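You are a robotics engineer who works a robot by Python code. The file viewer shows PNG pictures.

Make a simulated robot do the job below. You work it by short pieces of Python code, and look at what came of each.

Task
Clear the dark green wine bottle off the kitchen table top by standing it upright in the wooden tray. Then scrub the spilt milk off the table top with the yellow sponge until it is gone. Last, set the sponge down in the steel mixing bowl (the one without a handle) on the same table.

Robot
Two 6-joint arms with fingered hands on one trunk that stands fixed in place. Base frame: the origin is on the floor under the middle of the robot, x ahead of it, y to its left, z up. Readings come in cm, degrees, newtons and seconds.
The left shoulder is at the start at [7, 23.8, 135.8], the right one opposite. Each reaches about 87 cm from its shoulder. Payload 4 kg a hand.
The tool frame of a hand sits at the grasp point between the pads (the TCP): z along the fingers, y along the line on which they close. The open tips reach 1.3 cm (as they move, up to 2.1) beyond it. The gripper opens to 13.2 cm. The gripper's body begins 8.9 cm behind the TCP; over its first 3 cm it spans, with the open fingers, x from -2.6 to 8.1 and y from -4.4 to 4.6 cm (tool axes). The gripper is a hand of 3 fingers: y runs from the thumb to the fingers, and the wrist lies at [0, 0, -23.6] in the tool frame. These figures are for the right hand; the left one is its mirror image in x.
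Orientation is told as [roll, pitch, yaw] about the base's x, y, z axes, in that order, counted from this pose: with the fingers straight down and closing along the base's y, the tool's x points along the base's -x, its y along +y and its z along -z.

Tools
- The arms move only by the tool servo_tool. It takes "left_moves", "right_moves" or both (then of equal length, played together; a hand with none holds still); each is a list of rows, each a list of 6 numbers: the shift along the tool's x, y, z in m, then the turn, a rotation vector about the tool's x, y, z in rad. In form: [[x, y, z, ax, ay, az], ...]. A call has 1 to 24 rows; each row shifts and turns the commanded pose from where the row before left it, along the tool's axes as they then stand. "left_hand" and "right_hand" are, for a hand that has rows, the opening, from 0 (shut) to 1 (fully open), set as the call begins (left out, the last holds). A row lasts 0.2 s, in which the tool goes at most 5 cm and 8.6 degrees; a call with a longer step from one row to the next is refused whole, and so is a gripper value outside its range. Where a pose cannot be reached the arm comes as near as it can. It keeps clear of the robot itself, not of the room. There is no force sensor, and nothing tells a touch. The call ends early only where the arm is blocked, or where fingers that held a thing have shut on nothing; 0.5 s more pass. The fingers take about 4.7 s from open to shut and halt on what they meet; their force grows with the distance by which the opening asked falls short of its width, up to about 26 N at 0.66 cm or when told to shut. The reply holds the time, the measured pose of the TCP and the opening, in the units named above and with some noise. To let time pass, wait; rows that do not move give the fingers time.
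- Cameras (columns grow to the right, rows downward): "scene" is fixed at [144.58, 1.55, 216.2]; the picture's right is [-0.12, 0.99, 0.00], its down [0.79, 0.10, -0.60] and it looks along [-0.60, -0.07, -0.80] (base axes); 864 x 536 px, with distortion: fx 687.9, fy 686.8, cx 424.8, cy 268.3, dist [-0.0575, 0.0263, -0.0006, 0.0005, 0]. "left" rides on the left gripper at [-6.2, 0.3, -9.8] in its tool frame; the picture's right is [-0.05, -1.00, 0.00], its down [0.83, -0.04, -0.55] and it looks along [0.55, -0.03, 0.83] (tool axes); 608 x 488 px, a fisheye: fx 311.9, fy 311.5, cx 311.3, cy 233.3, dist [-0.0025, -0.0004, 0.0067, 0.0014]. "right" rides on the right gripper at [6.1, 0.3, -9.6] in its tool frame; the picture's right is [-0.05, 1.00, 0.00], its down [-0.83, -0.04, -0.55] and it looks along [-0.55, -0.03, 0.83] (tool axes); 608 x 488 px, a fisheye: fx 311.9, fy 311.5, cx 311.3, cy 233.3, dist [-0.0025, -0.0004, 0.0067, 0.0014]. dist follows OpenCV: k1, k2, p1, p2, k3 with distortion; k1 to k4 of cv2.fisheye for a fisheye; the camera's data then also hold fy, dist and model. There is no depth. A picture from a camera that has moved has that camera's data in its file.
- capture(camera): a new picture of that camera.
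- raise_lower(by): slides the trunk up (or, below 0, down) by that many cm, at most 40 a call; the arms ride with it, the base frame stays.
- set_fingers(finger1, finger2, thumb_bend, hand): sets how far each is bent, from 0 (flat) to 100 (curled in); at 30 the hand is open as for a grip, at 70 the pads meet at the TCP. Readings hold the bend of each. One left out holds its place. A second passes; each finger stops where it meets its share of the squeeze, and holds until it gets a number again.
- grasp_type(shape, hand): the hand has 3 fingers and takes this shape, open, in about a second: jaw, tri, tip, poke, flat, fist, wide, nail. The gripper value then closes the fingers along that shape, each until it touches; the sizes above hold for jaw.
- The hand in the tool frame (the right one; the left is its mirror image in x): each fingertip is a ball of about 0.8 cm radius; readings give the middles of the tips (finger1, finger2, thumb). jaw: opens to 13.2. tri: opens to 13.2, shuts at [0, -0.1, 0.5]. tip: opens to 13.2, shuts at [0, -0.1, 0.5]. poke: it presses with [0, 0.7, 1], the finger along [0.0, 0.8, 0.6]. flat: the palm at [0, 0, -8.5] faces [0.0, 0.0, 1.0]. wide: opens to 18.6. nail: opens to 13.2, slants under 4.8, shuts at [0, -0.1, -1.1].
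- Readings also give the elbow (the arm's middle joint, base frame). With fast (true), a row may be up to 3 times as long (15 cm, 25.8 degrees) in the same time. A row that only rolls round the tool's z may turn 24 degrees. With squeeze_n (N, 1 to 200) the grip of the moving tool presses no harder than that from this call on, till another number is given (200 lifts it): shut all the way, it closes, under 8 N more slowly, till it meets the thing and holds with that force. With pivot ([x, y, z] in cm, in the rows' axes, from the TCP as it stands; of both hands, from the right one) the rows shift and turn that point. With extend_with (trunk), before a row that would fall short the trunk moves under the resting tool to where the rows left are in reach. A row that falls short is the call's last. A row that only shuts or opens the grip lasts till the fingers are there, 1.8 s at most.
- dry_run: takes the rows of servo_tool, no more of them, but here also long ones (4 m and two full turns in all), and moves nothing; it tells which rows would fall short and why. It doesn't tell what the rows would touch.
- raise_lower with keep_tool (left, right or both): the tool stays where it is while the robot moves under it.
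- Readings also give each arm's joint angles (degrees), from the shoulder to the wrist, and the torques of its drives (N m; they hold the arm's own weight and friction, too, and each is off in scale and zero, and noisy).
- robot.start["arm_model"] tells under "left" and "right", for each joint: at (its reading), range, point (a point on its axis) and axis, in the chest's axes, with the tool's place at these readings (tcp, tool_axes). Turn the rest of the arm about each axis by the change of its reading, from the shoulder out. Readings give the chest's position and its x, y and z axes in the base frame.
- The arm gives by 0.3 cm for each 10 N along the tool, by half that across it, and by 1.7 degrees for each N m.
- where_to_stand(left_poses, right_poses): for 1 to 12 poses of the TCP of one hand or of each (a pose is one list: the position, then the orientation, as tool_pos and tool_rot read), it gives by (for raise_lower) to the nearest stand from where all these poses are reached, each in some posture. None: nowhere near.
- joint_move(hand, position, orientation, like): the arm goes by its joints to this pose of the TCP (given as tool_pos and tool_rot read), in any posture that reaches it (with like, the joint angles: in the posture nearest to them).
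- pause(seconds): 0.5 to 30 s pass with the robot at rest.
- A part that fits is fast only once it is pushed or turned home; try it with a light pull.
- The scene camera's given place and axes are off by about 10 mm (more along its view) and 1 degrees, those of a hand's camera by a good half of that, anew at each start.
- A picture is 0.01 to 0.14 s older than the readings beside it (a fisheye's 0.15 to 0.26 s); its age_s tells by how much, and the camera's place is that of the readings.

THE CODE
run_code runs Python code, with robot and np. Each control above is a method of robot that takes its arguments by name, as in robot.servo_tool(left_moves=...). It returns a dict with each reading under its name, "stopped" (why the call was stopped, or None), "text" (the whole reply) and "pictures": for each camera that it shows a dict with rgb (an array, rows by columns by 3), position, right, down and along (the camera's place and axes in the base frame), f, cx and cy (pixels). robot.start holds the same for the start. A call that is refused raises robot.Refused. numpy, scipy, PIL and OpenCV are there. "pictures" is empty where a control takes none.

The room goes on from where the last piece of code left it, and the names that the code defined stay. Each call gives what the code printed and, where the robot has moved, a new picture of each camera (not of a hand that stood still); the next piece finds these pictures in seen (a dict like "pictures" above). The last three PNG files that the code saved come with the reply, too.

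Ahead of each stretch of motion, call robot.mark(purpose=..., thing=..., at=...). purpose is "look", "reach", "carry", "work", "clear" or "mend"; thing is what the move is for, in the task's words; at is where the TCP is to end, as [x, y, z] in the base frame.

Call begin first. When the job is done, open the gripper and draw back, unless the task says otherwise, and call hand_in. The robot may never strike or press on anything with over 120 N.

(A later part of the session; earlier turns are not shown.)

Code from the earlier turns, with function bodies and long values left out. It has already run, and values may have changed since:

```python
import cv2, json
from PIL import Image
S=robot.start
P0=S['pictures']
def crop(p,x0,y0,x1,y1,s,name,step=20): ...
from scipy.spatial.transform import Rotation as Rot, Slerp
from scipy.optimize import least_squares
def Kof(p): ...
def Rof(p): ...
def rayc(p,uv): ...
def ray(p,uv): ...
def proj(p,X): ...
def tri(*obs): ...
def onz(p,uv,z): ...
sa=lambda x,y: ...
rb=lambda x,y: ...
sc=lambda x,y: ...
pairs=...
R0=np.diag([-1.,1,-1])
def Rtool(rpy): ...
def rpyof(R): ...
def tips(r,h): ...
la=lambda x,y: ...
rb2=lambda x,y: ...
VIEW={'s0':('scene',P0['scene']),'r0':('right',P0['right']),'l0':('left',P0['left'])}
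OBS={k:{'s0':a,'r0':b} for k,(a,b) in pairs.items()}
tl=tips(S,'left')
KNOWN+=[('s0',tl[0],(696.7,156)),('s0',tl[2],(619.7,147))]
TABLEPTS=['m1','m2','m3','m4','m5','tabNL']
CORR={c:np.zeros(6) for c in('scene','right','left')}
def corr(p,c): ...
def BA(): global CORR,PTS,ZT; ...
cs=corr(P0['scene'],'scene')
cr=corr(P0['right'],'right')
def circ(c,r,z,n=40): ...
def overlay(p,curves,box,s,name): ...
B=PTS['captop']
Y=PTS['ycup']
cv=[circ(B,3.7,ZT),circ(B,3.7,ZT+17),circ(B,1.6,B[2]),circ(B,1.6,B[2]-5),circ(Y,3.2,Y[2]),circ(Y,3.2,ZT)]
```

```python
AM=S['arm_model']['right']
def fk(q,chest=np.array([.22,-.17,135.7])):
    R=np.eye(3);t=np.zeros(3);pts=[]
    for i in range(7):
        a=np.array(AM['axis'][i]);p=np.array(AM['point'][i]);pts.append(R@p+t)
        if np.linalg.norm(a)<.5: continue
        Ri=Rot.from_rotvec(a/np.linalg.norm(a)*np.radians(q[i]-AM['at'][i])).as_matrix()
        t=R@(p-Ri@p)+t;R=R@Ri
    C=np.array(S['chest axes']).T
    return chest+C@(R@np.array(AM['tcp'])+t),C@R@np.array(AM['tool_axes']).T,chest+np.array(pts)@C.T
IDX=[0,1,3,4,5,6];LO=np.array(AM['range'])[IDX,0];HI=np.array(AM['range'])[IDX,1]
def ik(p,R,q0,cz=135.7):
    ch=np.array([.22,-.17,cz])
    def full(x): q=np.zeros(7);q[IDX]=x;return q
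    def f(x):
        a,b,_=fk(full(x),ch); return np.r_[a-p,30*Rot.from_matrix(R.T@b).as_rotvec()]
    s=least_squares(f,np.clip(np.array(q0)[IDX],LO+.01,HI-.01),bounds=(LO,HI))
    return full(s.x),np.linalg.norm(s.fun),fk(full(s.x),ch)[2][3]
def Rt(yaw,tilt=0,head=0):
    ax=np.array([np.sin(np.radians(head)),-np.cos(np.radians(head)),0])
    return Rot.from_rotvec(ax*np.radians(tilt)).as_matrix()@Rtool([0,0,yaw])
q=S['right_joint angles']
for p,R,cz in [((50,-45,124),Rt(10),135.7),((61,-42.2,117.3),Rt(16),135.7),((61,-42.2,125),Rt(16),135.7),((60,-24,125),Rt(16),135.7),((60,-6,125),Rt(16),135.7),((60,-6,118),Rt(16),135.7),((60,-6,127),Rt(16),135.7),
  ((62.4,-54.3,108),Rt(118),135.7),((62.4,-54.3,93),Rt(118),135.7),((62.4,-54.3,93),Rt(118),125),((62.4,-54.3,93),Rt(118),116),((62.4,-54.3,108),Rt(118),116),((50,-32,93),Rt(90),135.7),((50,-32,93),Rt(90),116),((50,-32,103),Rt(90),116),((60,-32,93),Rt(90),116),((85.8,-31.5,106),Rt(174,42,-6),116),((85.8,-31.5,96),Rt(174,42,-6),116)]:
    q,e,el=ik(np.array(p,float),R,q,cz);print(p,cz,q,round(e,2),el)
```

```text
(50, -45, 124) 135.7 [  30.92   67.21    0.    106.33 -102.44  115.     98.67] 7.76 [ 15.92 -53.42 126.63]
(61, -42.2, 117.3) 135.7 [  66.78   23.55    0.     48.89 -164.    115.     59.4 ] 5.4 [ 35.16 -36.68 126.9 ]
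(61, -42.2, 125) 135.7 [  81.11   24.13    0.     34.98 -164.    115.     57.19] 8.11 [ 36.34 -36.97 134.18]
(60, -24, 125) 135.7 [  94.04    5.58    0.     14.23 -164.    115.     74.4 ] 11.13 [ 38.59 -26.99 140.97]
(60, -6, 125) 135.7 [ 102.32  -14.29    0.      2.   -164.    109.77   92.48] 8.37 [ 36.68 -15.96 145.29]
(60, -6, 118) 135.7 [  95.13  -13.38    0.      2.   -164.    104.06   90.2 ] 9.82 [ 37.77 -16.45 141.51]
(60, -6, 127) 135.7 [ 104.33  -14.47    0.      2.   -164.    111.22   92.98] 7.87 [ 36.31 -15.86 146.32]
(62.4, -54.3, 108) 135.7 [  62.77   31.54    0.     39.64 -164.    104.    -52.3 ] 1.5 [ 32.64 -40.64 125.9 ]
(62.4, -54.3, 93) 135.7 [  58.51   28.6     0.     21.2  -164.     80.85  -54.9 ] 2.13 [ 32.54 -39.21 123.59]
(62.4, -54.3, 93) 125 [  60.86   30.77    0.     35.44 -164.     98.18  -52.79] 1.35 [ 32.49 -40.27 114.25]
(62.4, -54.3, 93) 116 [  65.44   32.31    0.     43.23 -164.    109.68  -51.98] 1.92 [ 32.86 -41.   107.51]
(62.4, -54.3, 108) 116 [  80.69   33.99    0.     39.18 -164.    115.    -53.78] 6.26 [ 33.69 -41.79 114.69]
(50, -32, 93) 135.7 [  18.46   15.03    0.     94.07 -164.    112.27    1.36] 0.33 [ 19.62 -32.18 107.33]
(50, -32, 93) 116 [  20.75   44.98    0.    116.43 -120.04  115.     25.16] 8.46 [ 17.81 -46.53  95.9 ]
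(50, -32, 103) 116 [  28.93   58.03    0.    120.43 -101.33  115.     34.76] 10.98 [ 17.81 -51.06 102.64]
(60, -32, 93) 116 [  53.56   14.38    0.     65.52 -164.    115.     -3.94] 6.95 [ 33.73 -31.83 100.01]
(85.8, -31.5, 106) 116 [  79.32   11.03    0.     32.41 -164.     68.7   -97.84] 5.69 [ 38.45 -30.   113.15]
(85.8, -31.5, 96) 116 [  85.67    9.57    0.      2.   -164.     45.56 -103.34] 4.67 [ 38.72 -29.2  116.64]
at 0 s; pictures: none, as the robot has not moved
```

```python
def Ru(head,tilt): return Rt(180+head,tilt,head)   # camera on top, fingers lean toward 'head' by 'tilt' from straight down
Bxy=np.array([61.05,-42.25])
def bpose(xy,zg,head,tilt=68,depth=1.3):
    R=Ru(head,tilt); return np.r_[xy,zg]+depth*R[:,2],R
q=np.array([10,30,0,90,30,-30,100.])
pg,Rg=bpose(Bxy,104,-10)
pre=pg-13*Rg[:,2]+[0,0,1.5]
L=[(pre,Rg,135.7),(pg,Rg,135.7),(*bpose(Bxy,111.5,-10),135.7),(*bpose([63,-25],112,8),135.7),(*bpose([64,-7],111,25),135.7),(*bpose([64,-7],104.8,25),135.7),(*bpose([64,-7],104.8,25,depth=-8),135.7),
((61,-51,106),Ru(-68,18),135.7),((62.4,-54.3,93),Ru(-68,18),135.7),((62.4,-54.3,106),Ru(-68,18),135.7),((50,-32,93),Ru(-10,18),135.7),((60,-32,93),Ru(-10,18),135.7),((50,-32,93),Ru(-68,18),135.7),((85.5,-31.5,106),Ru(-6,42),118),((85.5,-31.5,96),Ru(-6,42),118)]
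QS=[]
for p,R,cz in L:
    q,e,el=ik(np.array(p,float),R,q,cz);QS.append(q);print(np.array(p),cz,q,round(e,2),el)
q0=np.array(S['right_joint angles'])
for s in np.linspace(0,1,11):
    p,R,pts=fk(q0+(QS[0]-q0)*s);print(round(s,1),p,'z',R[:,2],'x',R[:,0])
print(rpyof(Rg),pre)
```

```text
[ 50.37 -40.37 109.88] 135.7 [-28.76  69.55   0.   133.4  -12.17 -51.46 172.  ] 0.96 [  4.22 -53.91 124.49]
[ 62.24 -42.46 103.51] 135.7 [ -1.46  33.3    0.   104.73   5.52 -37.36 120.31] 0.0 [  9.29 -41.47 108.89]
[ 62.24 -42.46 111.01] 135.7 [  1.73  41.21   0.   113.09  11.15 -48.02 123.71] 0.0 [ 10.7  -44.99 111.73]
[ 64.19 -24.83 111.51] 135.7 [  8.89  10.97   0.   115.72  15.67 -56.11  87.73] 0.0 [ 14.8  -29.97 105.12]
[ 65.09  -6.49 110.51] 135.7 [ 12.1  -18.68   0.   107.61  13.32 -59.01  57.84] 0.0 [ 16.27 -13.61 106.68]
[ 65.09  -6.49 104.31] 135.7 [  8.4  -16.22   0.   100.81  18.36 -49.21  53.8 ] 0.0 [ 14.44 -14.92 105.73]
[ 57.28 -10.13 107.8 ] 135.7 [ -3.04 -14.4    0.   121.72  20.27 -59.23  55.32] 0.0 [  8.33 -15.9  104.58]
[ 61 -51 106] 135.7 [  44.48   26.35    0.     69.54    4.78 -105.35  142.51] 0.0 [ 29.24 -38.1  117.35]
[ 62.4 -54.3  93. ] 135.7 [ 45.19  24.61   0.    44.01   3.07 -80.47 141.51] 0.0 [ 29.76 -37.22 117.33]
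[ 62.4 -54.3 106. ] 135.7 [ 49.6   27.83   0.    59.39   4.4  -99.99 139.25] 0.0 [ 30.5  -38.83 119.65]
[ 50 -32  93] 135.7 [  5.38  16.25   0.   109.19  12.88 -96.36 104.49] 0.0 [ 12.85 -32.84 105.39]
[ 60 -32  93] 135.7 [ 23.02  10.63   0.    86.06   7.51 -91.36  98.72] 0.0 [ 22.05 -29.78 107.92]
[ 50 -32  93] 135.7 [  13.32    2.7     0.    100.9   -14.59 -106.67  152.4 ] 0.0 [ 17.27 -25.38 105.28]
[ 85.5 -31.5 106. ] 118 [ 82.13   5.55   0.    25.9    0.26 -66.06  90.77] 0.0 [ 38.99 -26.97 116.63]
[ 85.5 -31.5  96. ] 118 [ 72.48   5.57   0.    26.98   0.94 -57.55  91.12] 0.0 [ 38.3  -26.98 111.29]
0.0 [ 37.56 -48.89 126.73] z [ 0. -0. -1.] x [-1. -0. -0.]
0.1 [ 41.66 -41.99 123.71] z [ 0.12  0.23 -0.96] x [-0.99  0.04 -0.12]
0.2 [ 44.6  -34.98 122.44] z [ 0.22  0.47 -0.86] x [-0.97  0.16 -0.16]
0.3 [ 46.87 -28.96 122.79] z [ 0.31  0.67 -0.68] x [-0.94  0.32 -0.11]
0.4 [ 49.   -24.81 124.17] z [ 0.41  0.78 -0.46] x [-0.87  0.48  0.04]
0.5 [ 51.27 -23.04 125.63] z [ 0.54  0.8  -0.25] x [-0.76  0.59  0.27]
0.6 [ 53.61 -23.7  126.15] z [ 0.69  0.72 -0.09] x [-0.58  0.62  0.53]
0.7 [ 55.53 -26.44 124.87] z [ 0.84  0.55 -0.02] x [-0.34  0.56  0.76]
0.8 [ 56.25 -30.6  121.42] z [ 0.95  0.32 -0.05] x [-0.08  0.4   0.91]
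0.9 [ 54.91 -35.33 116.05] z [ 0.98  0.06 -0.18] x [0.17 0.18 0.97]
1.0 [ 50.9  -39.82 109.59] z [ 0.91 -0.18 -0.37] x [ 0.37 -0.06  0.93]
[  0.  68. 170.] [ 50.37 -40.37 109.88]
at 0 s; pictures: none, as the robot has not moved
```

```python
def handpts(op):
    # spheres (x,y,z,r) in the tool frame
    y=op/2+.85;P=[]
    for s in np.linspace(0,1,6):
        yy=3.3+(y-3.3)*s+(1.0+max(0,7.4-y)*.25)*4*s*(1-s)*.8;z=-8.9+9.4*s;r=1.15-.33*s
        P+=[(1.2,yy,z,r),(-1.2,yy,z,r),(0,-yy,z,r)]
    P+=[(0,2,-11,2.9),(0,-2,-11,2.9),(0,0,-14,3.8),(0,0,-18,3.8),(0,0,-23,4.5),(6.6,0,-10.5,2),(-4,0,-11.5,1.8)]
    return np.array(P)
def dcyl(X,c,r,top):
    dr=np.hypot(X[:,0]-c[0],X[:,1]-c[1])-r;dz=X[:,2]-top
    return np.where((dr>0)&(dz>0),np.hypot(dr,dz),np.maximum(dr,dz))
Yxy=np.array([52.0,-52.3])
def clear(p,R,op,bxy=Bxy,bz=0):
    H=handpts(op);X=p+H[:,:3]@R.T
    db=np.minimum.reduce([dcyl(X,bxy,3.65,108+bz),dcyl(X,bxy,2.7,112+bz),dcyl(X,bxy,1.65,120.8+bz)])
    return (db-H[:,3]).min(),(dcyl(X,Yxy,3.45,102.3)-H[:,3]).min()
pg,Rg=bpose(Bxy,103.8,-14)
qg,_,_=ik(pg,Rg,QS[1]); pre=pg-8.5*Rg[:,2]; qp,e,_=ik(pre,Rg,qg); print(qg,qp,e)
from math import comb
def bez(C,s):
    n=len(C)-1; s=np.atleast_1d(s); return sum(comb(n,i)*(s**i*(1-s)**(n-i))[:,None]*np.array(C[i],float) for i in range(n+1))
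ss=np.linspace(0,1,25)
def qpath(x,s=ss):
    M=np.zeros((3,7));M[:,IDX]=x.reshape(3,6);return bez([q0,*M,qp],s)
def cost(x):
    Q=qpath(x);F=[fk(q) for q in Q];Pp=np.array([f[0] for f in F])
    dr=np.array([Rot.from_matrix(F[i][1].T@F[i+1][1]).as_rotvec() for i in range(len(F)-1)])
    cl=np.array([clear(f[0],f[1],13.2) for f in F])
    return np.r_[np.diff(Pp,axis=0).ravel(),np.degrees(dr).ravel()*.3,np.diff(Q,axis=0).ravel()*.15,3*np.maximum(0,4-cl).ravel(),2*np.diff(Pp,2,axis=0).ravel(),np.maximum(0,Q[:,3]-136)]
x0=np.array([q0+(qp-q0)*s for s in(.25,.5,.75)])[:,IDX].ravel()
sol=least_squares(cost,x0,max_nfev=30)
Q=qpath(sol.x);F=[fk(q) for q in Q]
for i,(q,f) in enumerate(zip(Q,F)): print(q,f[0],np.array(clear(f[0],f[1],13.2)),round(np.degrees(Rot.from_matrix(F[max(i-1,0)][1].T@f[1]).magnitude()),1))
```

```text
[ -0.63  29.96   0.   105.02  -1.08 -40.37 123.74] [-15.67  42.49   0.   123.85  -6.65 -47.88 142.11] 1.906670409620481e-14
[ 26.3  89.    0.  108.3 -82.2 115.2 110.2] [ 37.56 -48.89 126.73] [20.54 25.76] 0.0
[ 24.12  88.75   0.   104.63 -77.5  109.61 113.05] [ 39.24 -47.71 125.8 ] [18.47 23.39] 9.1
[ 21.06  90.2    0.   102.   -72.37 102.87 116.06] [ 40.86 -46.64 125.34] [16.59 21.71] 8.4
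[ 17.36  92.85   0.   100.29 -66.95  95.18 119.1 ] [ 42.55 -45.6  125.27] [14.84 20.56] 8.0
[ 13.25  96.26   0.    99.39 -61.39  86.74 122.06] [ 44.42 -44.52 125.48] [13.27 19.79] 7.7
[  8.94 100.02   0.    99.2  -55.8   77.74 124.84] [ 46.5 -43.3 125.8] [12.   19.28] 7.4
[  4.6  103.77   0.    99.61 -50.29  68.34 127.36] [ 48.74 -41.93 126.09] [11.16 18.95] 7.2
[  0.39 107.21   0.   100.54 -44.95  58.7  129.57] [ 51.06 -40.45 126.24] [10.79 18.75] 7.0
[ -3.56 110.06   0.   101.9  -39.88  48.98 131.42] [ 53.31 -38.97 126.19] [ 8.77 18.68] 7.0
[ -7.14 112.11   0.   103.59 -35.12  39.3  132.87] [ 55.4  -37.64 125.95] [ 6.91 18.8 ] 7.1
[-10.27 113.2    0.   105.54 -30.74  29.78 133.92] [ 57.22 -36.6  125.55] [ 5.73 19.06] 7.3
[-12.88 113.19   0.   107.66 -26.78  20.54 134.58] [ 58.71 -35.98 125.07] [ 5.2  19.37] 7.5
[-14.94 112.01   0.   109.89 -23.26  11.67 134.88] [ 59.83 -35.84 124.53] [ 5.07 19.61] 7.8
[-16.44 109.63   0.   112.15 -20.2    3.25 134.84] [ 60.56 -36.16 123.98] [ 5.02 19.67] 8.1
[-17.39 106.07   0.   114.38 -17.59  -4.64 134.54] [ 60.93 -36.88 123.4 ] [ 4.9 19.4] 8.3
[-17.82 101.39   0.   116.52 -15.43 -11.94 134.05] [ 60.95 -37.88 122.75] [ 4.66 18.98] 8.6
[-17.78  95.7    0.   118.51 -13.67 -18.62 133.46] [ 60.67 -39.   121.99] [ 4.37 18.44] 8.7
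[-17.37  89.16   0.   120.31 -12.29 -24.63 132.88] [ 60.16 -40.09 121.05] [ 4.07 17.75] 8.9
[-16.68  81.96   0.   121.85 -11.22 -29.95 132.44] [ 59.51 -41.01 119.89] [ 3.65 16.24] 9.1
[-15.85  74.37   0.   123.11 -10.4  -34.58 132.29] [ 58.79 -41.62 118.48] [ 3.45 14.86] 9.2
[-15.02  66.68   0.   124.04  -9.75 -38.52 132.59] [ 58.07 -41.89 116.8 ] [ 3.37 13.72] 9.3
[-14.38  59.23   0.   124.61  -9.16 -41.79 133.51] [ 57.35 -41.82 114.81] [ 4.14 12.91] 9.5
[-14.12  52.42   0.   124.78  -8.53 -44.4  135.26] [ 56.61 -41.47 112.48] [ 4.43 10.3 ] 9.5
[-14.47  46.68   0.   124.53  -7.74 -46.42 138.05] [ 55.75 -41.   109.74] [4.66 6.43] 9.5
[-15.67  42.49   0.   123.85  -6.65 -47.88 142.11] [ 54.57 -40.63 106.5 ] [4.95 2.26] 9.5
at 0 s; pictures: none, as the robot has not moved
```

```python
pg,Rg=bpose(Bxy,103.8,-20)
qg,_,_=ik(pg,Rg,QS[1]); pre=pg-9*Rg[:,2]; qp,e,_=ik(pre,Rg,qg); print(qg,qp,e)
need=np.clip(4+30*(1-ss),0,7.5)
def cost(x):
    Q=qpath(x);F=[fk(q) for q in Q];Pp=np.array([f[0] for f in F])
    dr=np.array([Rot.from_matrix(F[i][1].T@F[i+1][1]).as_rotvec() for i in range(len(F)-1)])
    cl=np.array([clear(f[0],f[1],13.2) for f in F]);an=np.degrees(np.linalg.norm(dr,axis=1))
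    return np.r_[np.diff(Pp,axis=0).ravel(),np.degrees(dr).ravel()*.5,np.diff(Q,axis=0).ravel()*.3,3*np.maximum(0,need[:,None]-cl).ravel(),2*np.diff(Pp,2,axis=0).ravel(),np.maximum(0,Q[:,3]-130),5*np.maximum(0,an-8.2),np.maximum(0,np.diff(Q[:,1])+1)*3]
x0=np.array([q0+(qp-q0)*s for s in(.25,.5,.75)])[:,IDX].ravel()
sol=least_squares(cost,x0,max_nfev=40)
Q=qpath(sol.x);F=[fk(q) for q in Q]
for i,(q,f) in enumerate(zip(Q,F)): print(q,f[0],np.array(clear(f[0],f[1],13.2)),round(np.degrees(Rot.from_matrix(F[max(i-1,0)][1].T@f[1]).magnitude()),1))
def orth(R): return Rot.from_matrix(R).as_matrix()
def rows_of(start,poses):
    p,R=start;out=[]
    for p2,R2 in poses:
        out.append([float(v) for v in np.r_[R.T@(np.array(p2)-p)/100,Rot.from_matrix(R.T@R2).as_rotvec()]]);p,R=np.array(p2,float),R2
    return out
def meas(r): return np.array(r['right_tool_pos']),Rtool(r['right_tool_rot'])
CMD=meas(S)
off=CMD[0]-F[0][0]
path1=[(f[0]+off*(1-s),orth(f[1])) for f,s in zip(F,ss)][1:]
rows1=rows_of(CMD,path1)
print(robot.dry_run(right_moves=rows1)['text'])
print(robot.dry_run(right_moves=rows_of(CMD,path1[:20]+[path1[-1],(pg,Rg),(np.array([62.4,-54.3,93]),Ru(-68,18))]))['text'])
```

```text
[  0.95  25.08   0.   105.23  -9.95 -45.04 127.75] [-12.44  31.17   0.   125.21 -12.68 -54.65 136.3 ] 8.291485350490432e-11
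[ 26.3  89.    0.  108.3 -82.2 115.2 110.2] [ 37.56 -48.89 126.73] [20.54 25.76] 0.0
[ 23.73  88.37   0.   105.94 -78.6  108.37 114.19] [ 39.69 -47.29 125.37] [17.91 22.87] 8.9
[ 20.88  87.82   0.   103.94 -74.89 101.43 117.7 ] [ 41.73 -45.63 124.16] [15.6  20.24] 8.8
[ 17.85  87.32   0.   102.35 -71.09  94.3  120.78] [ 43.7  -43.95 123.13] [13.6  17.98] 8.7
[ 14.73  86.87   0.   101.23 -67.24  86.92 123.49] [ 45.65 -42.3  122.33] [11.92 16.2 ] 8.6
[ 11.59  86.47   0.   100.6  -63.37  79.27 125.89] [ 47.58 -40.72 121.78] [10.58 15.  ] 8.6
[  8.53  86.09   0.   100.48 -59.52  71.31 128.02] [ 49.5  -39.23 121.5 ] [ 9.63 14.46] 8.5
[  5.59  85.7    0.   100.88 -55.7   63.05 129.91] [ 51.4  -37.88 121.5 ] [ 9.09 14.62] 8.5
[  2.83  85.28   0.   101.8  -51.95  54.48 131.61] [ 53.23 -36.71 121.75] [ 8.21 15.43] 8.6
[  0.3   84.79   0.   103.2  -48.29  45.64 133.14] [ 54.96 -35.73 122.25] [ 7.47 16.74] 8.6
[ -1.98  84.2    0.   105.05 -44.74  36.57 134.51] [ 56.54 -34.98 122.93] [ 7.4  18.19] 8.7
[ -3.98  83.47   0.   107.3  -41.32  27.33 135.76] [ 57.9  -34.5  123.75] [ 7.34 19.63] 8.8
[ -5.68  82.53   0.   109.88 -38.05  17.97 136.87] [ 59.   -34.29 124.64] [ 7.31 20.96] 8.8
[ -7.1   81.34   0.   112.73 -34.93   8.61 137.87] [ 59.8  -34.37 125.49] [ 7.19 21.74] 8.8
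[ -8.22  79.84   0.   115.74 -31.97  -0.67 138.75] [ 60.26 -34.73 126.23] [ 7.35 21.55] 8.8
[ -9.08  77.96   0.   118.82 -29.2   -9.75 139.5 ] [ 60.4  -35.34 126.75] [ 7.75 21.34] 8.8
[ -9.69  75.65   0.   121.84 -26.62 -18.48 140.11] [ 60.21 -36.16 126.97] [ 8.2  21.08] 8.7
[-10.1   72.81   0.   124.67 -24.22 -26.72 140.56] [ 59.75 -37.14 126.81] [ 8.15 20.72] 8.7
[-10.35  69.37   0.   127.17 -22.02 -34.3  140.81] [ 59.06 -38.2  126.17] [ 7.71 20.22] 8.5
[-10.5   65.26   0.   129.17 -20.01 -41.04 140.85] [ 58.24 -39.26 124.97] [ 6.88 19.54] 8.4
[-10.61  60.37   0.   130.51 -18.19 -46.74 140.64] [ 57.37 -40.22 123.12] [ 5.93 18.63] 8.4
[-10.77  54.63   0.   130.99 -16.55 -51.19 140.13] [ 56.53 -40.96 120.5 ] [ 5.95 17.47] 8.4
[-11.07  47.91   0.   130.41 -15.1  -54.16 139.27] [ 55.77 -41.31 116.99] [ 5.7  14.21] 8.5
[-11.58  40.13   0.   128.56 -13.81 -55.4  138.02] [ 55.08 -41.05 112.43] [5.19 8.85] 8.7
[-12.44  31.17   0.   125.21 -12.68 -54.65 136.3 ] [ 54.34 -39.81 106.68] [5.24 2.88] 9.1
right hand would fall short: row 15 (row 15: the arm can't take that pose from this posture; short by 0.8 cm and 8.0 degrees; another posture of the arm reaches the last pose; with extend_with the robot looks for a place from which the rows are in reach)
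right fingertips at the last pose, as now bent (base frame): [[52.5, -47.1, 107.7], [51.6, -46.8, 105.4], [57.1, -32.9, 106.6]]
right hand would fall short: row 15 (row 15: the arm can't take that pose from this posture; short by 0.8 cm and 8.0 degrees; another posture of the arm reaches the last pose; with extend_with the robot looks for a place from which the rows are in reach)
right fingertips at the last pose, as now bent (base frame): [[55.8, -58.3, 93.0], [55.0, -56.2, 92.2], [69.2, -51.6, 92.7]]
at 0 s; pictures: scene
```

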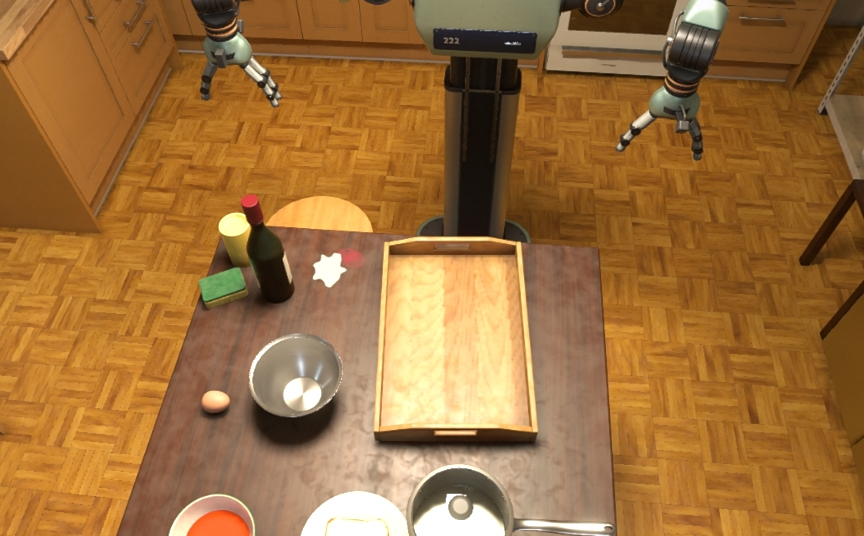

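```python
def linchk(qa,qb,show=False):
    F=[fk(qa+(qb-qa)*s) for s in np.linspace(0,1,41)];Pp=np.array([f[0] for f in F]);d=Pp[-1]-Pp[0]
    t=np.clip((Pp-Pp[0])@d/(d@d),0,1);dev=np.linalg.norm(Pp-Pp[0]-t[:,None]*d,axis=1).max()
    cl=np.array([clear(f[0],f[1],13.2) for f in F])
    if show:
        for f,c in list(zip(F,cl))[::4]: print(f[0],c)
    return round(dev,1),round(np.linalg.norm(np.diff(Pp,axis=0),axis=1).sum(),1),cl.min(0)
for head in(-10,-20,-30):
  for tilt in (68,78):
    for back,up in((9,0),(11,0),(11,3),(13,0)):
        g,R=bpose(Bxy,103.8,head,tilt);p=g-back*R[:,2]+[0,0,up];q,e,_=ik(p,R,qp)
        print(head,tilt,back,up,q,round(e,2),linchk(q0,q))
for n in (22,23,24):
    Q=[q0+(qp-q0)*s for s in np.linspace(0,1,n+1)]
    F=[fk(q) for q in Q]; pa=[(f[0]+off,orth(f[1])) for f in F][1:]
    print(np.array(Q)[14:19,5],robot.dry_run(right_moves=rows_of(CMD,pa))['text'])
```

```text
-10 68 9 0 [-19.86  52.19   0.   124.04  -5.5  -43.   150.09] 0.0 (np.float64(25.1), np.float64(64.9), array([-1.39,  2.32]))
-10 68 11 0 [-25.39  60.26   0.   128.01 -10.25 -45.05 161.98] 0.0 (np.float64(24.0), np.float64(61.2), array([-0.38,  3.13]))
-10 68 11 3 [-26.35  71.66   0.   131.33  -8.9  -49.47 172.  ] 0.24 (np.float64(23.1), np.float64(58.8), array([-0.  ,  6.04]))
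-10 68 13 0 [-30.23  67.24   0.   131.65 -14.67 -48.58 172.  ] 0.42 (np.float64(23.0), np.float64(58.3), array([1.3 , 4.12]))
-10 78 9 0 [-23.07  42.96   0.   119.43 -28.76 -31.47 160.92] 0.0 (np.float64(22.1), np.float64(58.0), array([-0.95,  1.09]))
-10 78 11 0 [-27.8   46.97   0.   122.97 -33.46 -34.19 168.53] 0.0 (np.float64(21.4), np.float64(56.0), array([0.76, 1.66]))
-10 78 11 3 [-28.46  54.8    0.   127.26 -30.16 -40.26 172.  ] 0.19 (np.float64(21.2), np.float64(55.5), array([1.04, 4.52]))
-10 78 13 0 [-31.46  48.93   0.   126.33 -36.3  -37.35 172.  ] 0.49 (np.float64(21.1), np.float64(55.2), array([2.34, 2.72]))
-20 68 9 0 [-12.44  31.17   0.   125.21 -12.68 -54.65 136.3 ] 0.0 (np.float64(27.7), np.float64(73.0), array([0.69, 2.88]))
-20 68 11 0 [-15.43  32.87   0.   129.3  -13.58 -56.68 138.57] 0.0 (np.float64(27.6), np.float64(72.2), array([1.01, 4.03]))
-20 68 11 3 [-13.48  37.54   0.   132.8   -9.98 -62.13 139.88] 0.0 (np.float64(27.9), np.float64(72.9), array([2.28, 6.63]))
-20 68 13 0 [-18.46  34.7    0.   133.28 -14.6  -58.71 140.99] 0.0 (np.float64(27.5), np.float64(71.4), array([1.96, 5.42]))
-20 78 9 0 [-17.22  25.19   0.   120.62 -31.56 -39.66 146.38] 0.0 (np.float64(24.8), np.float64(65.1), array([-0.69,  1.96]))
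-20 78 11 0 [-20.66  25.55   0.   124.27 -33.14 -40.88 147.82] 0.0 (np.float64(24.7), np.float64(64.5), array([0.92, 3.03]))
-20 78 11 3 [-19.77  29.5    0.   128.66 -28.73 -46.37 146.46] 0.0 (np.float64(25.1), np.float64(65.6), array([1.51, 5.29]))
-20 78 13 0 [-24.15  25.75   0.   127.76 -34.89 -41.93 149.2 ] 0.0 (np.float64(24.6), np.float64(64.1), array([2.65, 4.42]))
-30 68 9 0 [ -6.48  12.92   0.   123.28 -26.58 -60.35 129.41] 0.0 (np.float64(28.8), np.float64(77.3), array([1.87, 4.04]))
-30 68 11 0 [ -8.71  10.98   0.   127.18 -27.63 -61.54 127.76] 0.0 (np.float64(28.9), np.float64(77.6), array([2.48, 5.48]))
-30 68 11 3 [ -6.06  12.26   0.   130.61 -25.17 -67.11 125.17] 0.0 (np.float64(29.4), np.float64(79.3), array([3.98, 7.65]))
-30 68 13 0 [-10.93   8.44   0.   130.95 -28.82 -62.31 125.61] 0.0 (np.float64(29.0), np.float64(77.9), array([3.62, 7.08]))
-30 78 9 0 [-11.69   9.     0.   118.65 -42.99 -44.51 140.71] 0.0 (np.float64(25.8), np.float64(68.8), array([-0.41,  3.45]))
-30 78 11 0 [-14.59   6.71   0.   122.12 -44.14 -44.38 139.27] 0.0 (np.float64(25.8), np.float64(68.9), array([1.15, 4.84]))
-30 78 11 3 [-13.09   7.61   0.   126.44 -39.87 -48.94 134.29] 0.0 (np.float64(26.4), np.float64(71.0), array([2.56, 6.56]))
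-30 78 13 0 [-17.55   3.9    0.   125.43 -45.38 -43.7  137.55] 0.0 (np.float64(25.8), np.float64(69.2), array([2.96, 6.42]))
[  7.11  -0.61  -8.33 -16.05 -23.77] every row is in reach
right fingertips at the last pose, as now bent (base frame): [[52.7, -47.0, 107.6], [51.9, -46.7, 105.4], [57.3, -32.8, 106.5]]
[ 11.81   4.43  -2.96 -10.34 -17.73] every row is in reach
right fingertips at the last pose, as now bent (base frame): [[52.7, -47.0, 107.6], [51.9, -46.7, 105.4], [57.3, -32.8, 106.5]]
[ 16.12   9.04   1.97  -5.11 -12.19] every row is in reach
right fingertips at the last pose, as now bent (base frame): [[52.7, -47.0, 107.6], [51.8, -46.7, 105.4], [57.3, -32.8, 106.5]]
at 0 s; pictures: scene
```

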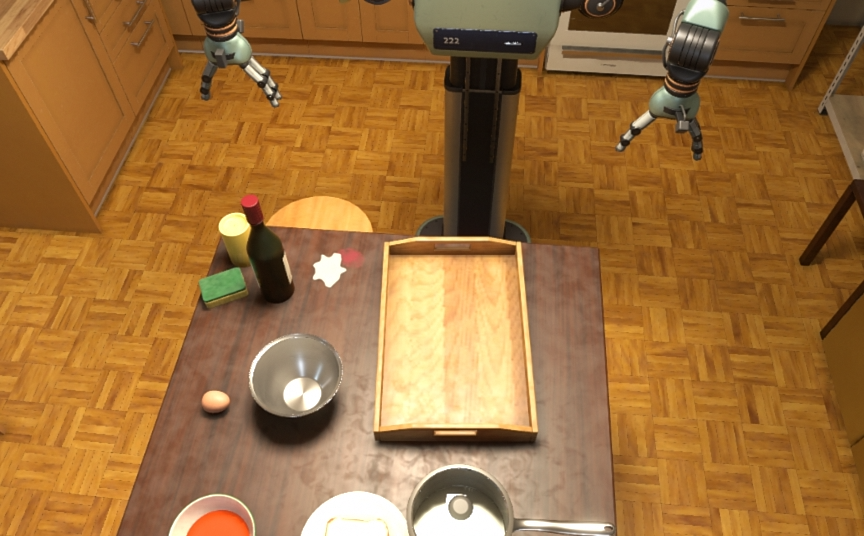

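```python
def cost(x):
    Q=qpath(x);F=[fk(q) for q in Q];Pp=np.array([f[0] for f in F])
    dr=np.array([Rot.from_matrix(F[i][1].T@F[i+1][1]).as_rotvec() for i in range(len(F)-1)])
    cl=np.array([clear(f[0],f[1],13.2) for f in F])
    return np.r_[np.diff(Pp,axis=0).ravel(),np.degrees(dr).ravel()*.4,np.diff(Q,axis=0).ravel()*.3,3*np.maximum(0,need[:,None]-cl).ravel(),3*np.diff(Pp,2,axis=0).ravel(),np.maximum(0,Q[:,3]-132),np.maximum(0,np.diff(Q[:,1])+1.6)*3]
sol=least_squares(cost,x0,max_nfev=40)
s2=np.linspace(0,1,29)
Q=qpath(sol.x,s2);F=[fk(q) for q in Q]
for i,(q,f) in enumerate(zip(Q,F)): print(i,q,f[0],np.array(clear(f[0],f[1],13.2)),round(np.degrees(Rot.from_matrix(F[max(i-1,0)][1].T@f[1]).magnitude()),1))
path1=[(f[0]+off*(1-s**4),orth(f[1])) for f,s in zip(F,s2)][1:]
print(robot.dry_run(right_moves=rows_of(CMD,path1[:21]+[path1[-1],(pg,Rg),(np.array([62.4,-54.3,93]),Ru(-68,18))]))['text'])
```

```text
0 [ 26.3  89.    0.  108.3 -82.2 115.2 110.2] [ 37.56 -48.89 126.73] [20.54 25.76] 0.0
1 [ 25.26  87.84   0.   107.26 -79.23 109.19 111.92] [ 39.64 -46.9  125.93] [18.58 23.31] 7.2
2 [ 24.03  86.61   0.   106.41 -76.42 103.1  113.54] [ 41.67 -44.85 125.31] [17.   21.25] 7.2
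3 [ 22.64  85.33   0.   105.76 -73.76  96.93 115.08] [ 43.63 -42.8  124.87] [15.85 19.63] 7.2
4 [ 21.12  84.     0.   105.31 -71.24  90.67 116.54] [ 45.52 -40.78 124.61] [14.14 18.51] 7.2
5 [ 19.51  82.63   0.   105.06 -68.85  84.31 117.92] [ 47.34 -38.86 124.52] [11.85 17.88] 7.2
6 [ 17.83  81.22   0.   105.02 -66.6   77.87 119.23] [ 49.07 -37.06 124.61] [ 9.92 17.78] 7.2
7 [ 16.11  79.78   0.   105.19 -64.46  71.34 120.48] [ 50.71 -35.42 124.84] [ 8.47 18.2 ] 7.2
8 [ 14.37  78.31   0.   105.57 -62.43  64.72 121.66] [ 52.26 -33.97 125.21] [ 7.6  19.05] 7.2
9 [ 12.62  76.81   0.   106.14 -60.49  58.04 122.79] [ 53.7  -32.74 125.71] [ 7.34 20.23] 7.2
10 [ 10.89  75.27   0.   106.89 -58.63  51.28 123.87] [ 55.03 -31.74 126.3 ] [ 7.36 21.52] 7.2
11 [  9.19  73.7    0.   107.83 -56.83  44.48 124.9 ] [ 56.23 -30.98 126.98] [ 7.53 22.7 ] 7.2
12 [  7.54  72.09   0.   108.92 -55.08  37.65 125.88] [ 57.3  -30.49 127.7 ] [ 7.82 23.71] 7.3
13 [  5.94  70.43   0.   110.15 -53.35  30.8  126.83] [ 58.22 -30.26 128.43] [ 8.2  24.62] 7.3
14 [  4.4   68.72   0.   111.5  -51.63  23.95 127.73] [ 58.99 -30.29 129.14] [ 8.5  24.59] 7.4
15 [  2.92  66.95   0.   112.96 -49.89  17.12 128.59] [ 59.61 -30.6  129.77] [ 8.66 23.74] 7.5
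16 [  1.52  65.1    0.   114.48 -48.11  10.35 129.41] [ 60.07 -31.15 130.28] [ 8.34 23.06] 7.5
17 [  0.18  63.17   0.   116.05 -46.26   3.65 130.2 ] [ 60.38 -31.95 130.6 ] [ 8.08 22.56] 7.6
18 [ -1.09  61.14   0.   117.63 -44.32  -2.93 130.95] [ 60.53 -32.95 130.68] [ 7.89 22.21] 7.7
19 [ -2.3   58.99   0.   119.19 -42.25  -9.38 131.66] [ 60.55 -34.12 130.45] [ 7.8 22. ] 7.8
20 [ -3.46  56.72   0.   120.69 -40.03 -15.66 132.34] [ 60.43 -35.42 129.84] [ 7.84 21.91] 7.9
21 [ -4.57  54.29   0.   122.09 -37.63 -21.72 132.98] [ 60.19 -36.77 128.79] [ 8.08 20.83] 8.1
22 [ -5.65  51.69   0.   123.35 -35.01 -27.53 133.58] [ 59.82 -38.09 127.25] [ 7.52 19.53] 8.2
23 [ -6.71  48.9    0.   124.42 -32.14 -33.06 134.15] [ 59.32 -39.31 125.19] [ 6.66 18.12] 8.4
24 [ -7.77  45.89   0.   125.26 -28.98 -38.24 134.67] [ 58.7  -40.31 122.56] [ 5.22 16.68] 8.7
25 [ -8.85  42.64   0.   125.81 -25.5  -43.04 135.15] [ 57.92 -40.99 119.37] [ 4.83 15.33] 9.0
26 [ -9.97  39.12   0.   126.02 -21.64 -47.41 135.58] [ 56.97 -41.22 115.63] [ 4.83 12.96] 9.4
27 [-11.16  35.31   0.   125.84 -17.39 -51.3  135.97] [ 55.79 -40.87 111.37] [4.72 7.85] 9.8
28 [-12.44  31.17   0.   125.21 -12.68 -54.65 136.3 ] [ 54.34 -39.81 106.68] [5.24 2.88] 10.4
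every row is in reach
right fingertips at the last pose, as now bent (base frame): [[55.8, -58.3, 93.0], [55.0, -56.2, 92.2], [69.2, -51.6, 92.7]]
at 0 s; pictures: scene
```

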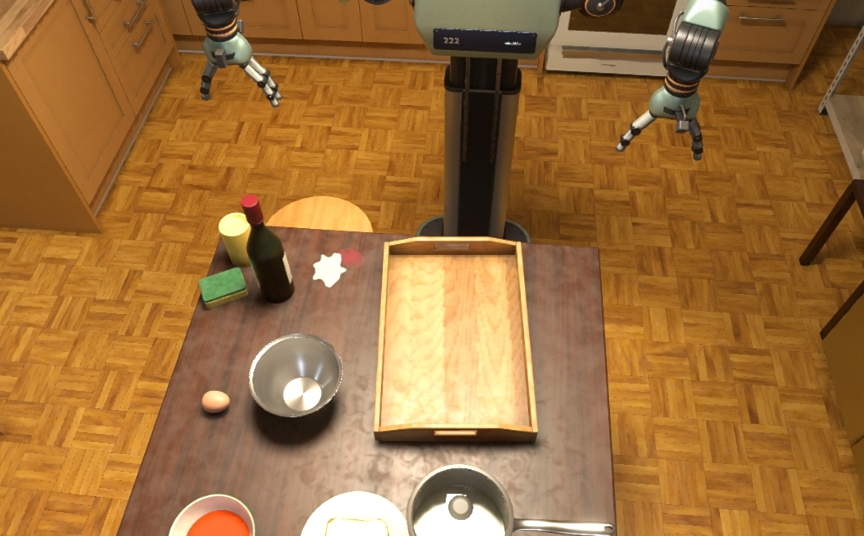

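```python
def cost(x):
    Q=qpath(x);F=[fk(q) for q in Q];Pp=np.array([f[0] for f in F]);D=np.diff(Pp,axis=0)
    dr=np.array([Rot.from_matrix(F[i][1].T@F[i+1][1]).as_rotvec() for i in range(len(F)-1)])
    cl=np.array([clear(f[0],f[1],13.2) for f in F])
    return np.r_[D.ravel(),np.degrees(dr).ravel()*.4,np.diff(Q,axis=0).ravel()*.2,3*np.maximum(0,need[:,None]-[0,1.5]-cl).ravel(),3*np.diff(Pp,2,axis=0).ravel(),np.maximum(0,Q[:,3]-132),np.maximum(0,np.diff(Q[:,1])+1.6)*3,8*np.maximum(0,.1-D[:,0]),8*np.maximum(0,D[:,2]+.1)]
x1=x0.copy().reshape(3,6);x1[:,0]-=[20,35,25]
sol=least_squares(cost,x1.ravel(),max_nfev=50)
s2=np.linspace(0,1,29)
Q=qpath(sol.x,s2);F=[fk(q) for q in Q]
for i,(q,f) in enumerate(zip(Q,F)): print(i,q,f[0],np.array(clear(f[0],f[1],13.2)),round(np.degrees(Rot.from_matrix(F[max(i-1,0)][1].T@f[1]).magnitude()),1),f[2][3])
```

```text
0 [ 26.3  89.    0.  108.3 -82.2 115.2 110.2] [ 37.56 -48.89 126.73] [20.54 25.76] 0.0 [  9.91 -55.92 136.57]
1 [ 24.4   87.36   0.   107.31 -79.19 111.83 115.13] [ 38.55 -47.06 125.2 ] [19.02 23.34] 7.0 [ 10.31 -55.89 135.64]
2 [ 22.1   85.91   0.   106.38 -76.21 107.84 119.43] [ 39.56 -45.18 123.68] [17.67 21.03] 7.0 [ 10.61 -55.84 134.75]
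3 [ 19.43  84.59   0.   105.56 -73.27 103.29 123.14] [ 40.58 -43.26 122.19] [16.52 18.92] 7.0 [ 10.81 -55.78 133.89]
4 [ 16.44  83.36   0.   104.91 -70.38  98.26 126.31] [ 41.6  -41.3  120.71] [15.58 17.13] 7.1 [ 10.9  -55.71 133.03]
5 [ 13.17  82.15   0.   104.48 -67.55  92.79 128.99] [ 42.59 -39.34 119.27] [14.54 15.8 ] 7.1 [ 10.89 -55.62 132.16]
6 [  9.67  80.93   0.   104.3  -64.78  86.94 131.24] [ 43.55 -37.4  117.85] [12.92 15.07] 7.2 [ 10.78 -55.52 131.27]
7 [  6.    79.66   0.   104.41 -62.08  80.78 133.08] [ 44.45 -35.51 116.47] [11.66 15.02] 7.2 [ 10.56 -55.4  130.34]
8 [  2.19  78.31   0.   104.81 -59.46  74.33 134.58] [ 45.27 -33.69 115.15] [10.92 15.62] 7.2 [ 10.22 -55.26 129.37]
9 [ -1.7   76.84   0.   105.53 -56.91  67.67 135.76] [ 46.   -31.97 113.88] [10.8  16.26] 7.3 [  9.76 -55.08 128.36]
10 [ -5.61  75.25   0.   106.55 -54.44  60.82 136.66] [ 46.63 -30.39 112.68] [11.02 15.75] 7.3 [  9.16 -54.87 127.33]
11 [ -9.49  73.5    0.   107.88 -52.04  53.84 137.33] [ 47.15 -28.97 111.58] [10.96 14.57] 7.4 [  8.43 -54.6  126.27]
12 [-13.29  71.59   0.   109.49 -49.72  46.77 137.79] [ 47.56 -27.75 110.6 ] [11.34 13.84] 7.4 [  7.57 -54.28 125.2 ]
13 [-16.95  69.51   0.   111.37 -47.46  39.64 138.07] [ 47.88 -26.76 109.75] [11.81 13.61] 7.5 [  6.57 -53.9  124.14]
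14 [-20.42  67.27   0.   113.46 -45.25  32.5  138.21] [ 48.1  -26.02 109.04] [11.88 13.84] 7.6 [  5.47 -53.44 123.09]
15 [-23.63  64.86   0.   115.74 -43.1   25.37 138.24] [ 48.25 -25.57 108.48] [11.76 14.43] 7.7 [  4.27 -52.89 122.07]
16 [-26.51  62.31   0.   118.15 -40.99  18.29 138.17] [ 48.34 -25.42 108.06] [11.26 15.25] 7.8 [  3.01 -52.25 121.08]
17 [-29.02  59.62   0.   120.61 -38.91  11.29 138.03] [ 48.39 -25.57 107.77] [10.51 16.16] 7.8 [  1.73 -51.52 120.12]
18 [-31.09  56.82   0.   123.08 -36.84   4.39 137.84] [ 48.42 -26.02 107.6 ] [ 9.61 17.08] 7.8 [  0.49 -50.7  119.17]
19 [-32.65  53.93   0.   125.45 -34.77  -2.38 137.62] [ 48.43 -26.75 107.51] [ 8.76 16.56] 7.8 [ -0.68 -49.78 118.24]
20 [-33.63  50.98   0.   127.65 -32.68  -8.99 137.38] [ 48.45 -27.74 107.47] [ 8.04 15.39] 7.8 [ -1.7  -48.78 117.28]
21 [-33.97  48.02   0.   129.57 -30.55 -15.44 137.15] [ 48.49 -28.93 107.46] [ 7.52 13.93] 7.6 [ -2.52 -47.7  116.29]
22 [-33.6   45.09   0.   131.12 -28.37 -21.7  136.93] [ 48.6  -30.29 107.44] [ 7.24 12.27] 7.5 [ -3.05 -46.57 115.24]
23 [-32.45  42.23   0.   132.16 -26.1  -27.75 136.74] [ 48.82 -31.75 107.38] [ 7.18 10.64] 7.3 [ -3.23 -45.42 114.11]
24 [-30.45  39.51   0.   132.58 -23.73 -33.6  136.57] [ 49.22 -33.28 107.26] [6.98 9.04] 7.1 [ -2.97 -44.26 112.91]
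25 [-27.52  36.97   0.   132.24 -21.24 -39.21 136.44] [ 49.87 -34.85 107.09] [6.68 7.46] 6.8 [ -2.2  -43.15 111.65]
26 [-23.6   34.69   0.   131.01 -18.58 -44.6  136.35] [ 50.88 -36.44 106.88] [6.33 5.87] 6.5 [ -0.83 -42.11 110.39]
27 [-18.59  32.73   0.   128.71 -15.74 -49.74 136.3 ] [ 52.34 -38.07 106.71] [5.85 4.27] 6.3 [  1.22 -41.2  109.23]
28 [-12.44  31.17   0.   125.21 -12.68 -54.65 136.3 ] [ 54.34 -39.81 106.68] [5.24 2.88] 6.1 [  4.   -40.46 108.32]
at 0 s; pictures: none, as the robot has not moved
```

```python
path1=[(f[0]+off*(1-s**6),orth(f[1])) for f,s in zip(F,s2)][1:]
d=robot.dry_run(right_moves=rows_of(CMD,path1[:21]+[path1[-1],(pg,Rg),(np.array([62.4,-54.3,93]),Ru(-68,18))]))['text'];print(d)
LOG=[]
def show(r):
    p,R=meas(r)
    print('t',r['t'],'stop',r['stopped'],'pos',p,'err',p-CMD[0],'rerr',np.degrees(Rot.from_matrix(R@CMD[1].T).as_rotvec()),'open',r['right_opening'],'bend',r['right_bend'])
    print('  q',r['right_joint angles'],'tau',r['right_joint torques'],'chest',r['chest position'])
def go(poses,**kw):
    global CMD,last
    r=robot.servo_tool(right_moves=rows_of(CMD,poses),**kw)
    CMD=(np.array(poses[-1][0],float),poses[-1][1]);last=r;LOG.append(r);show(r)
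    if r['stopped']: print(r['text'])
    return r
if d.startswith('every row'):
    robot.mark(purpose='reach',thing='dark green wine bottle',at=[float(v) for v in pg])
    r=go(path1[:24]);print(r['text'])
```

```text
every row is in reach
right fingertips at the last pose, as now bent (base frame): [[55.8, -58.3, 93.0], [55.0, -56.2, 92.2], [69.2, -51.6, 92.7]]
t 6.0 stop None pos [ 49.2  -33.49 107.11] err [-0.17 -0.25 -0.12] rerr [-0.18  0.13  0.34] open 13.19 bend [30.0, 30.0, 30.0]
  q [-31.2, 41.2, 0.0, 132.8, -24.9, -33.8, 138.9] tau [0.81, 5.8, 0.89, 5.25, -0.57, 0.36, -0.01] chest [0.18, -0.09, 135.77]
t: 6.0
left_tool_pos: [41.03, 36.09, 121.85]
left_tool_rot: [0.0, 0.2, 0.0]
left_opening: 13.23
left_shape: jaw
left_bend: [30.0, 30.0, 30.0]
left_fingertips: [[-1.25, 7.41, 0.52], [1.16, 7.45, 0.5], [0.0, -7.56, 0.3]]
left_joint angles: [-9.0, 140.2, 0.0, 119.0, -47.1, 59.8, -68.9]
left_joint torques: [7.33, 8.74, -0.21, -3.87, -0.14, -0.07, -0.07]
left_elbow: [13.63, 44.35, 159.55]
right_tool_pos: [49.2, -33.49, 107.11]
right_tool_rot: [42.8, 71.1, -138.3]
right_opening: 13.19
right_shape: jaw
right_bend: [30.0, 30.0, 30.0]
right_fingertips: [[1.18, 7.39, 0.5], [-1.25, 7.45, 0.46], [-0.07, -7.44, 0.36]]
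right_joint angles: [-31.2, 41.2, 0.0, 132.8, -24.9, -33.8, 138.9]
right_joint torques: [0.81, 5.8, 0.89, 5.25, -0.57, 0.36, -0.01]
right_elbow: [-2.79, -44.93, 113.33]
right joints allow a turn about the tool's z of: [30.0, -310.0]
trunk travel left (down, up): [-80.3, 13.7]
chest position: [0.18, -0.09, 135.77]
chest axes: [[1.0, 0.0, -0.0013], [0.0, 1.0, 0.0], [0.0013, 0.0, 1.0]]
at 6 s; pictures: scene, right
```

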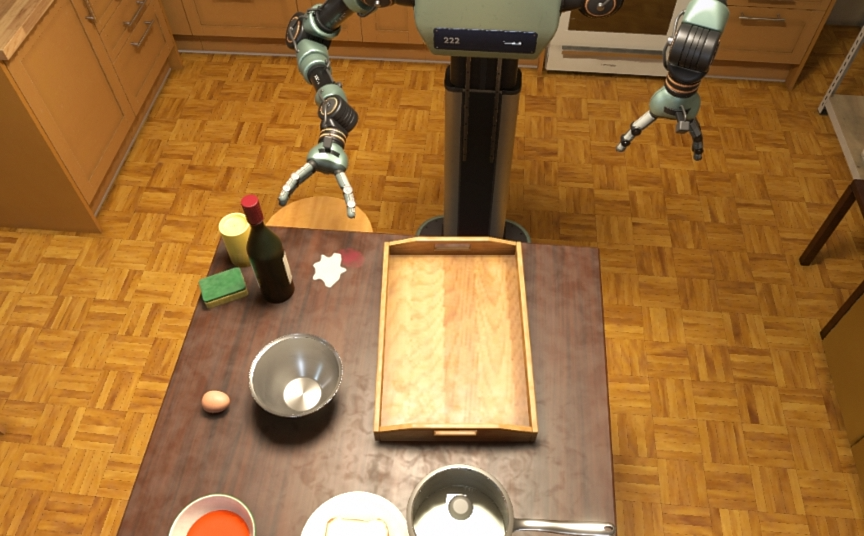

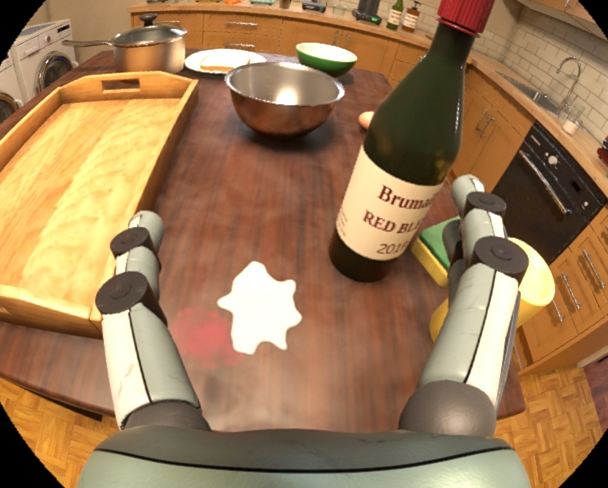

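```python
P1=dict(seen);r1=last
c1=corr(P1['right'],'right')
BOWL=np.array([85.8,-31.5])
cv=[circ(Bxy,3.6,ZT),circ(Bxy,3.6,103.8),circ(Bxy,3.6,ZT+17),circ(Bxy,1.6,115.8),circ(Yxy,3.4,102.25),circ(Yxy,3.4,ZT),circ(BOWL,9.05,99.6),circ(BOWL,4,ZT)]+[PTS[k] for k in ('m1','m2','m3','m4','m5','sp2','tray')]
overlay(c1,cv,(80,0,580,380),3,'a.png')
crop(P1['right'],200,240,320,370,8,'b.png',10)
crop(P1['scene'],260,110,380,230,8,'c.png',10)
print(proj(corr(P1['scene'],'scene'),tips(r1,'right')))
```

```text
[[281.43 197.65]
 [281.38 202.51]
 [349.87 213.54]]
at 6 s; pictures: a.png, b.png, c.png
```

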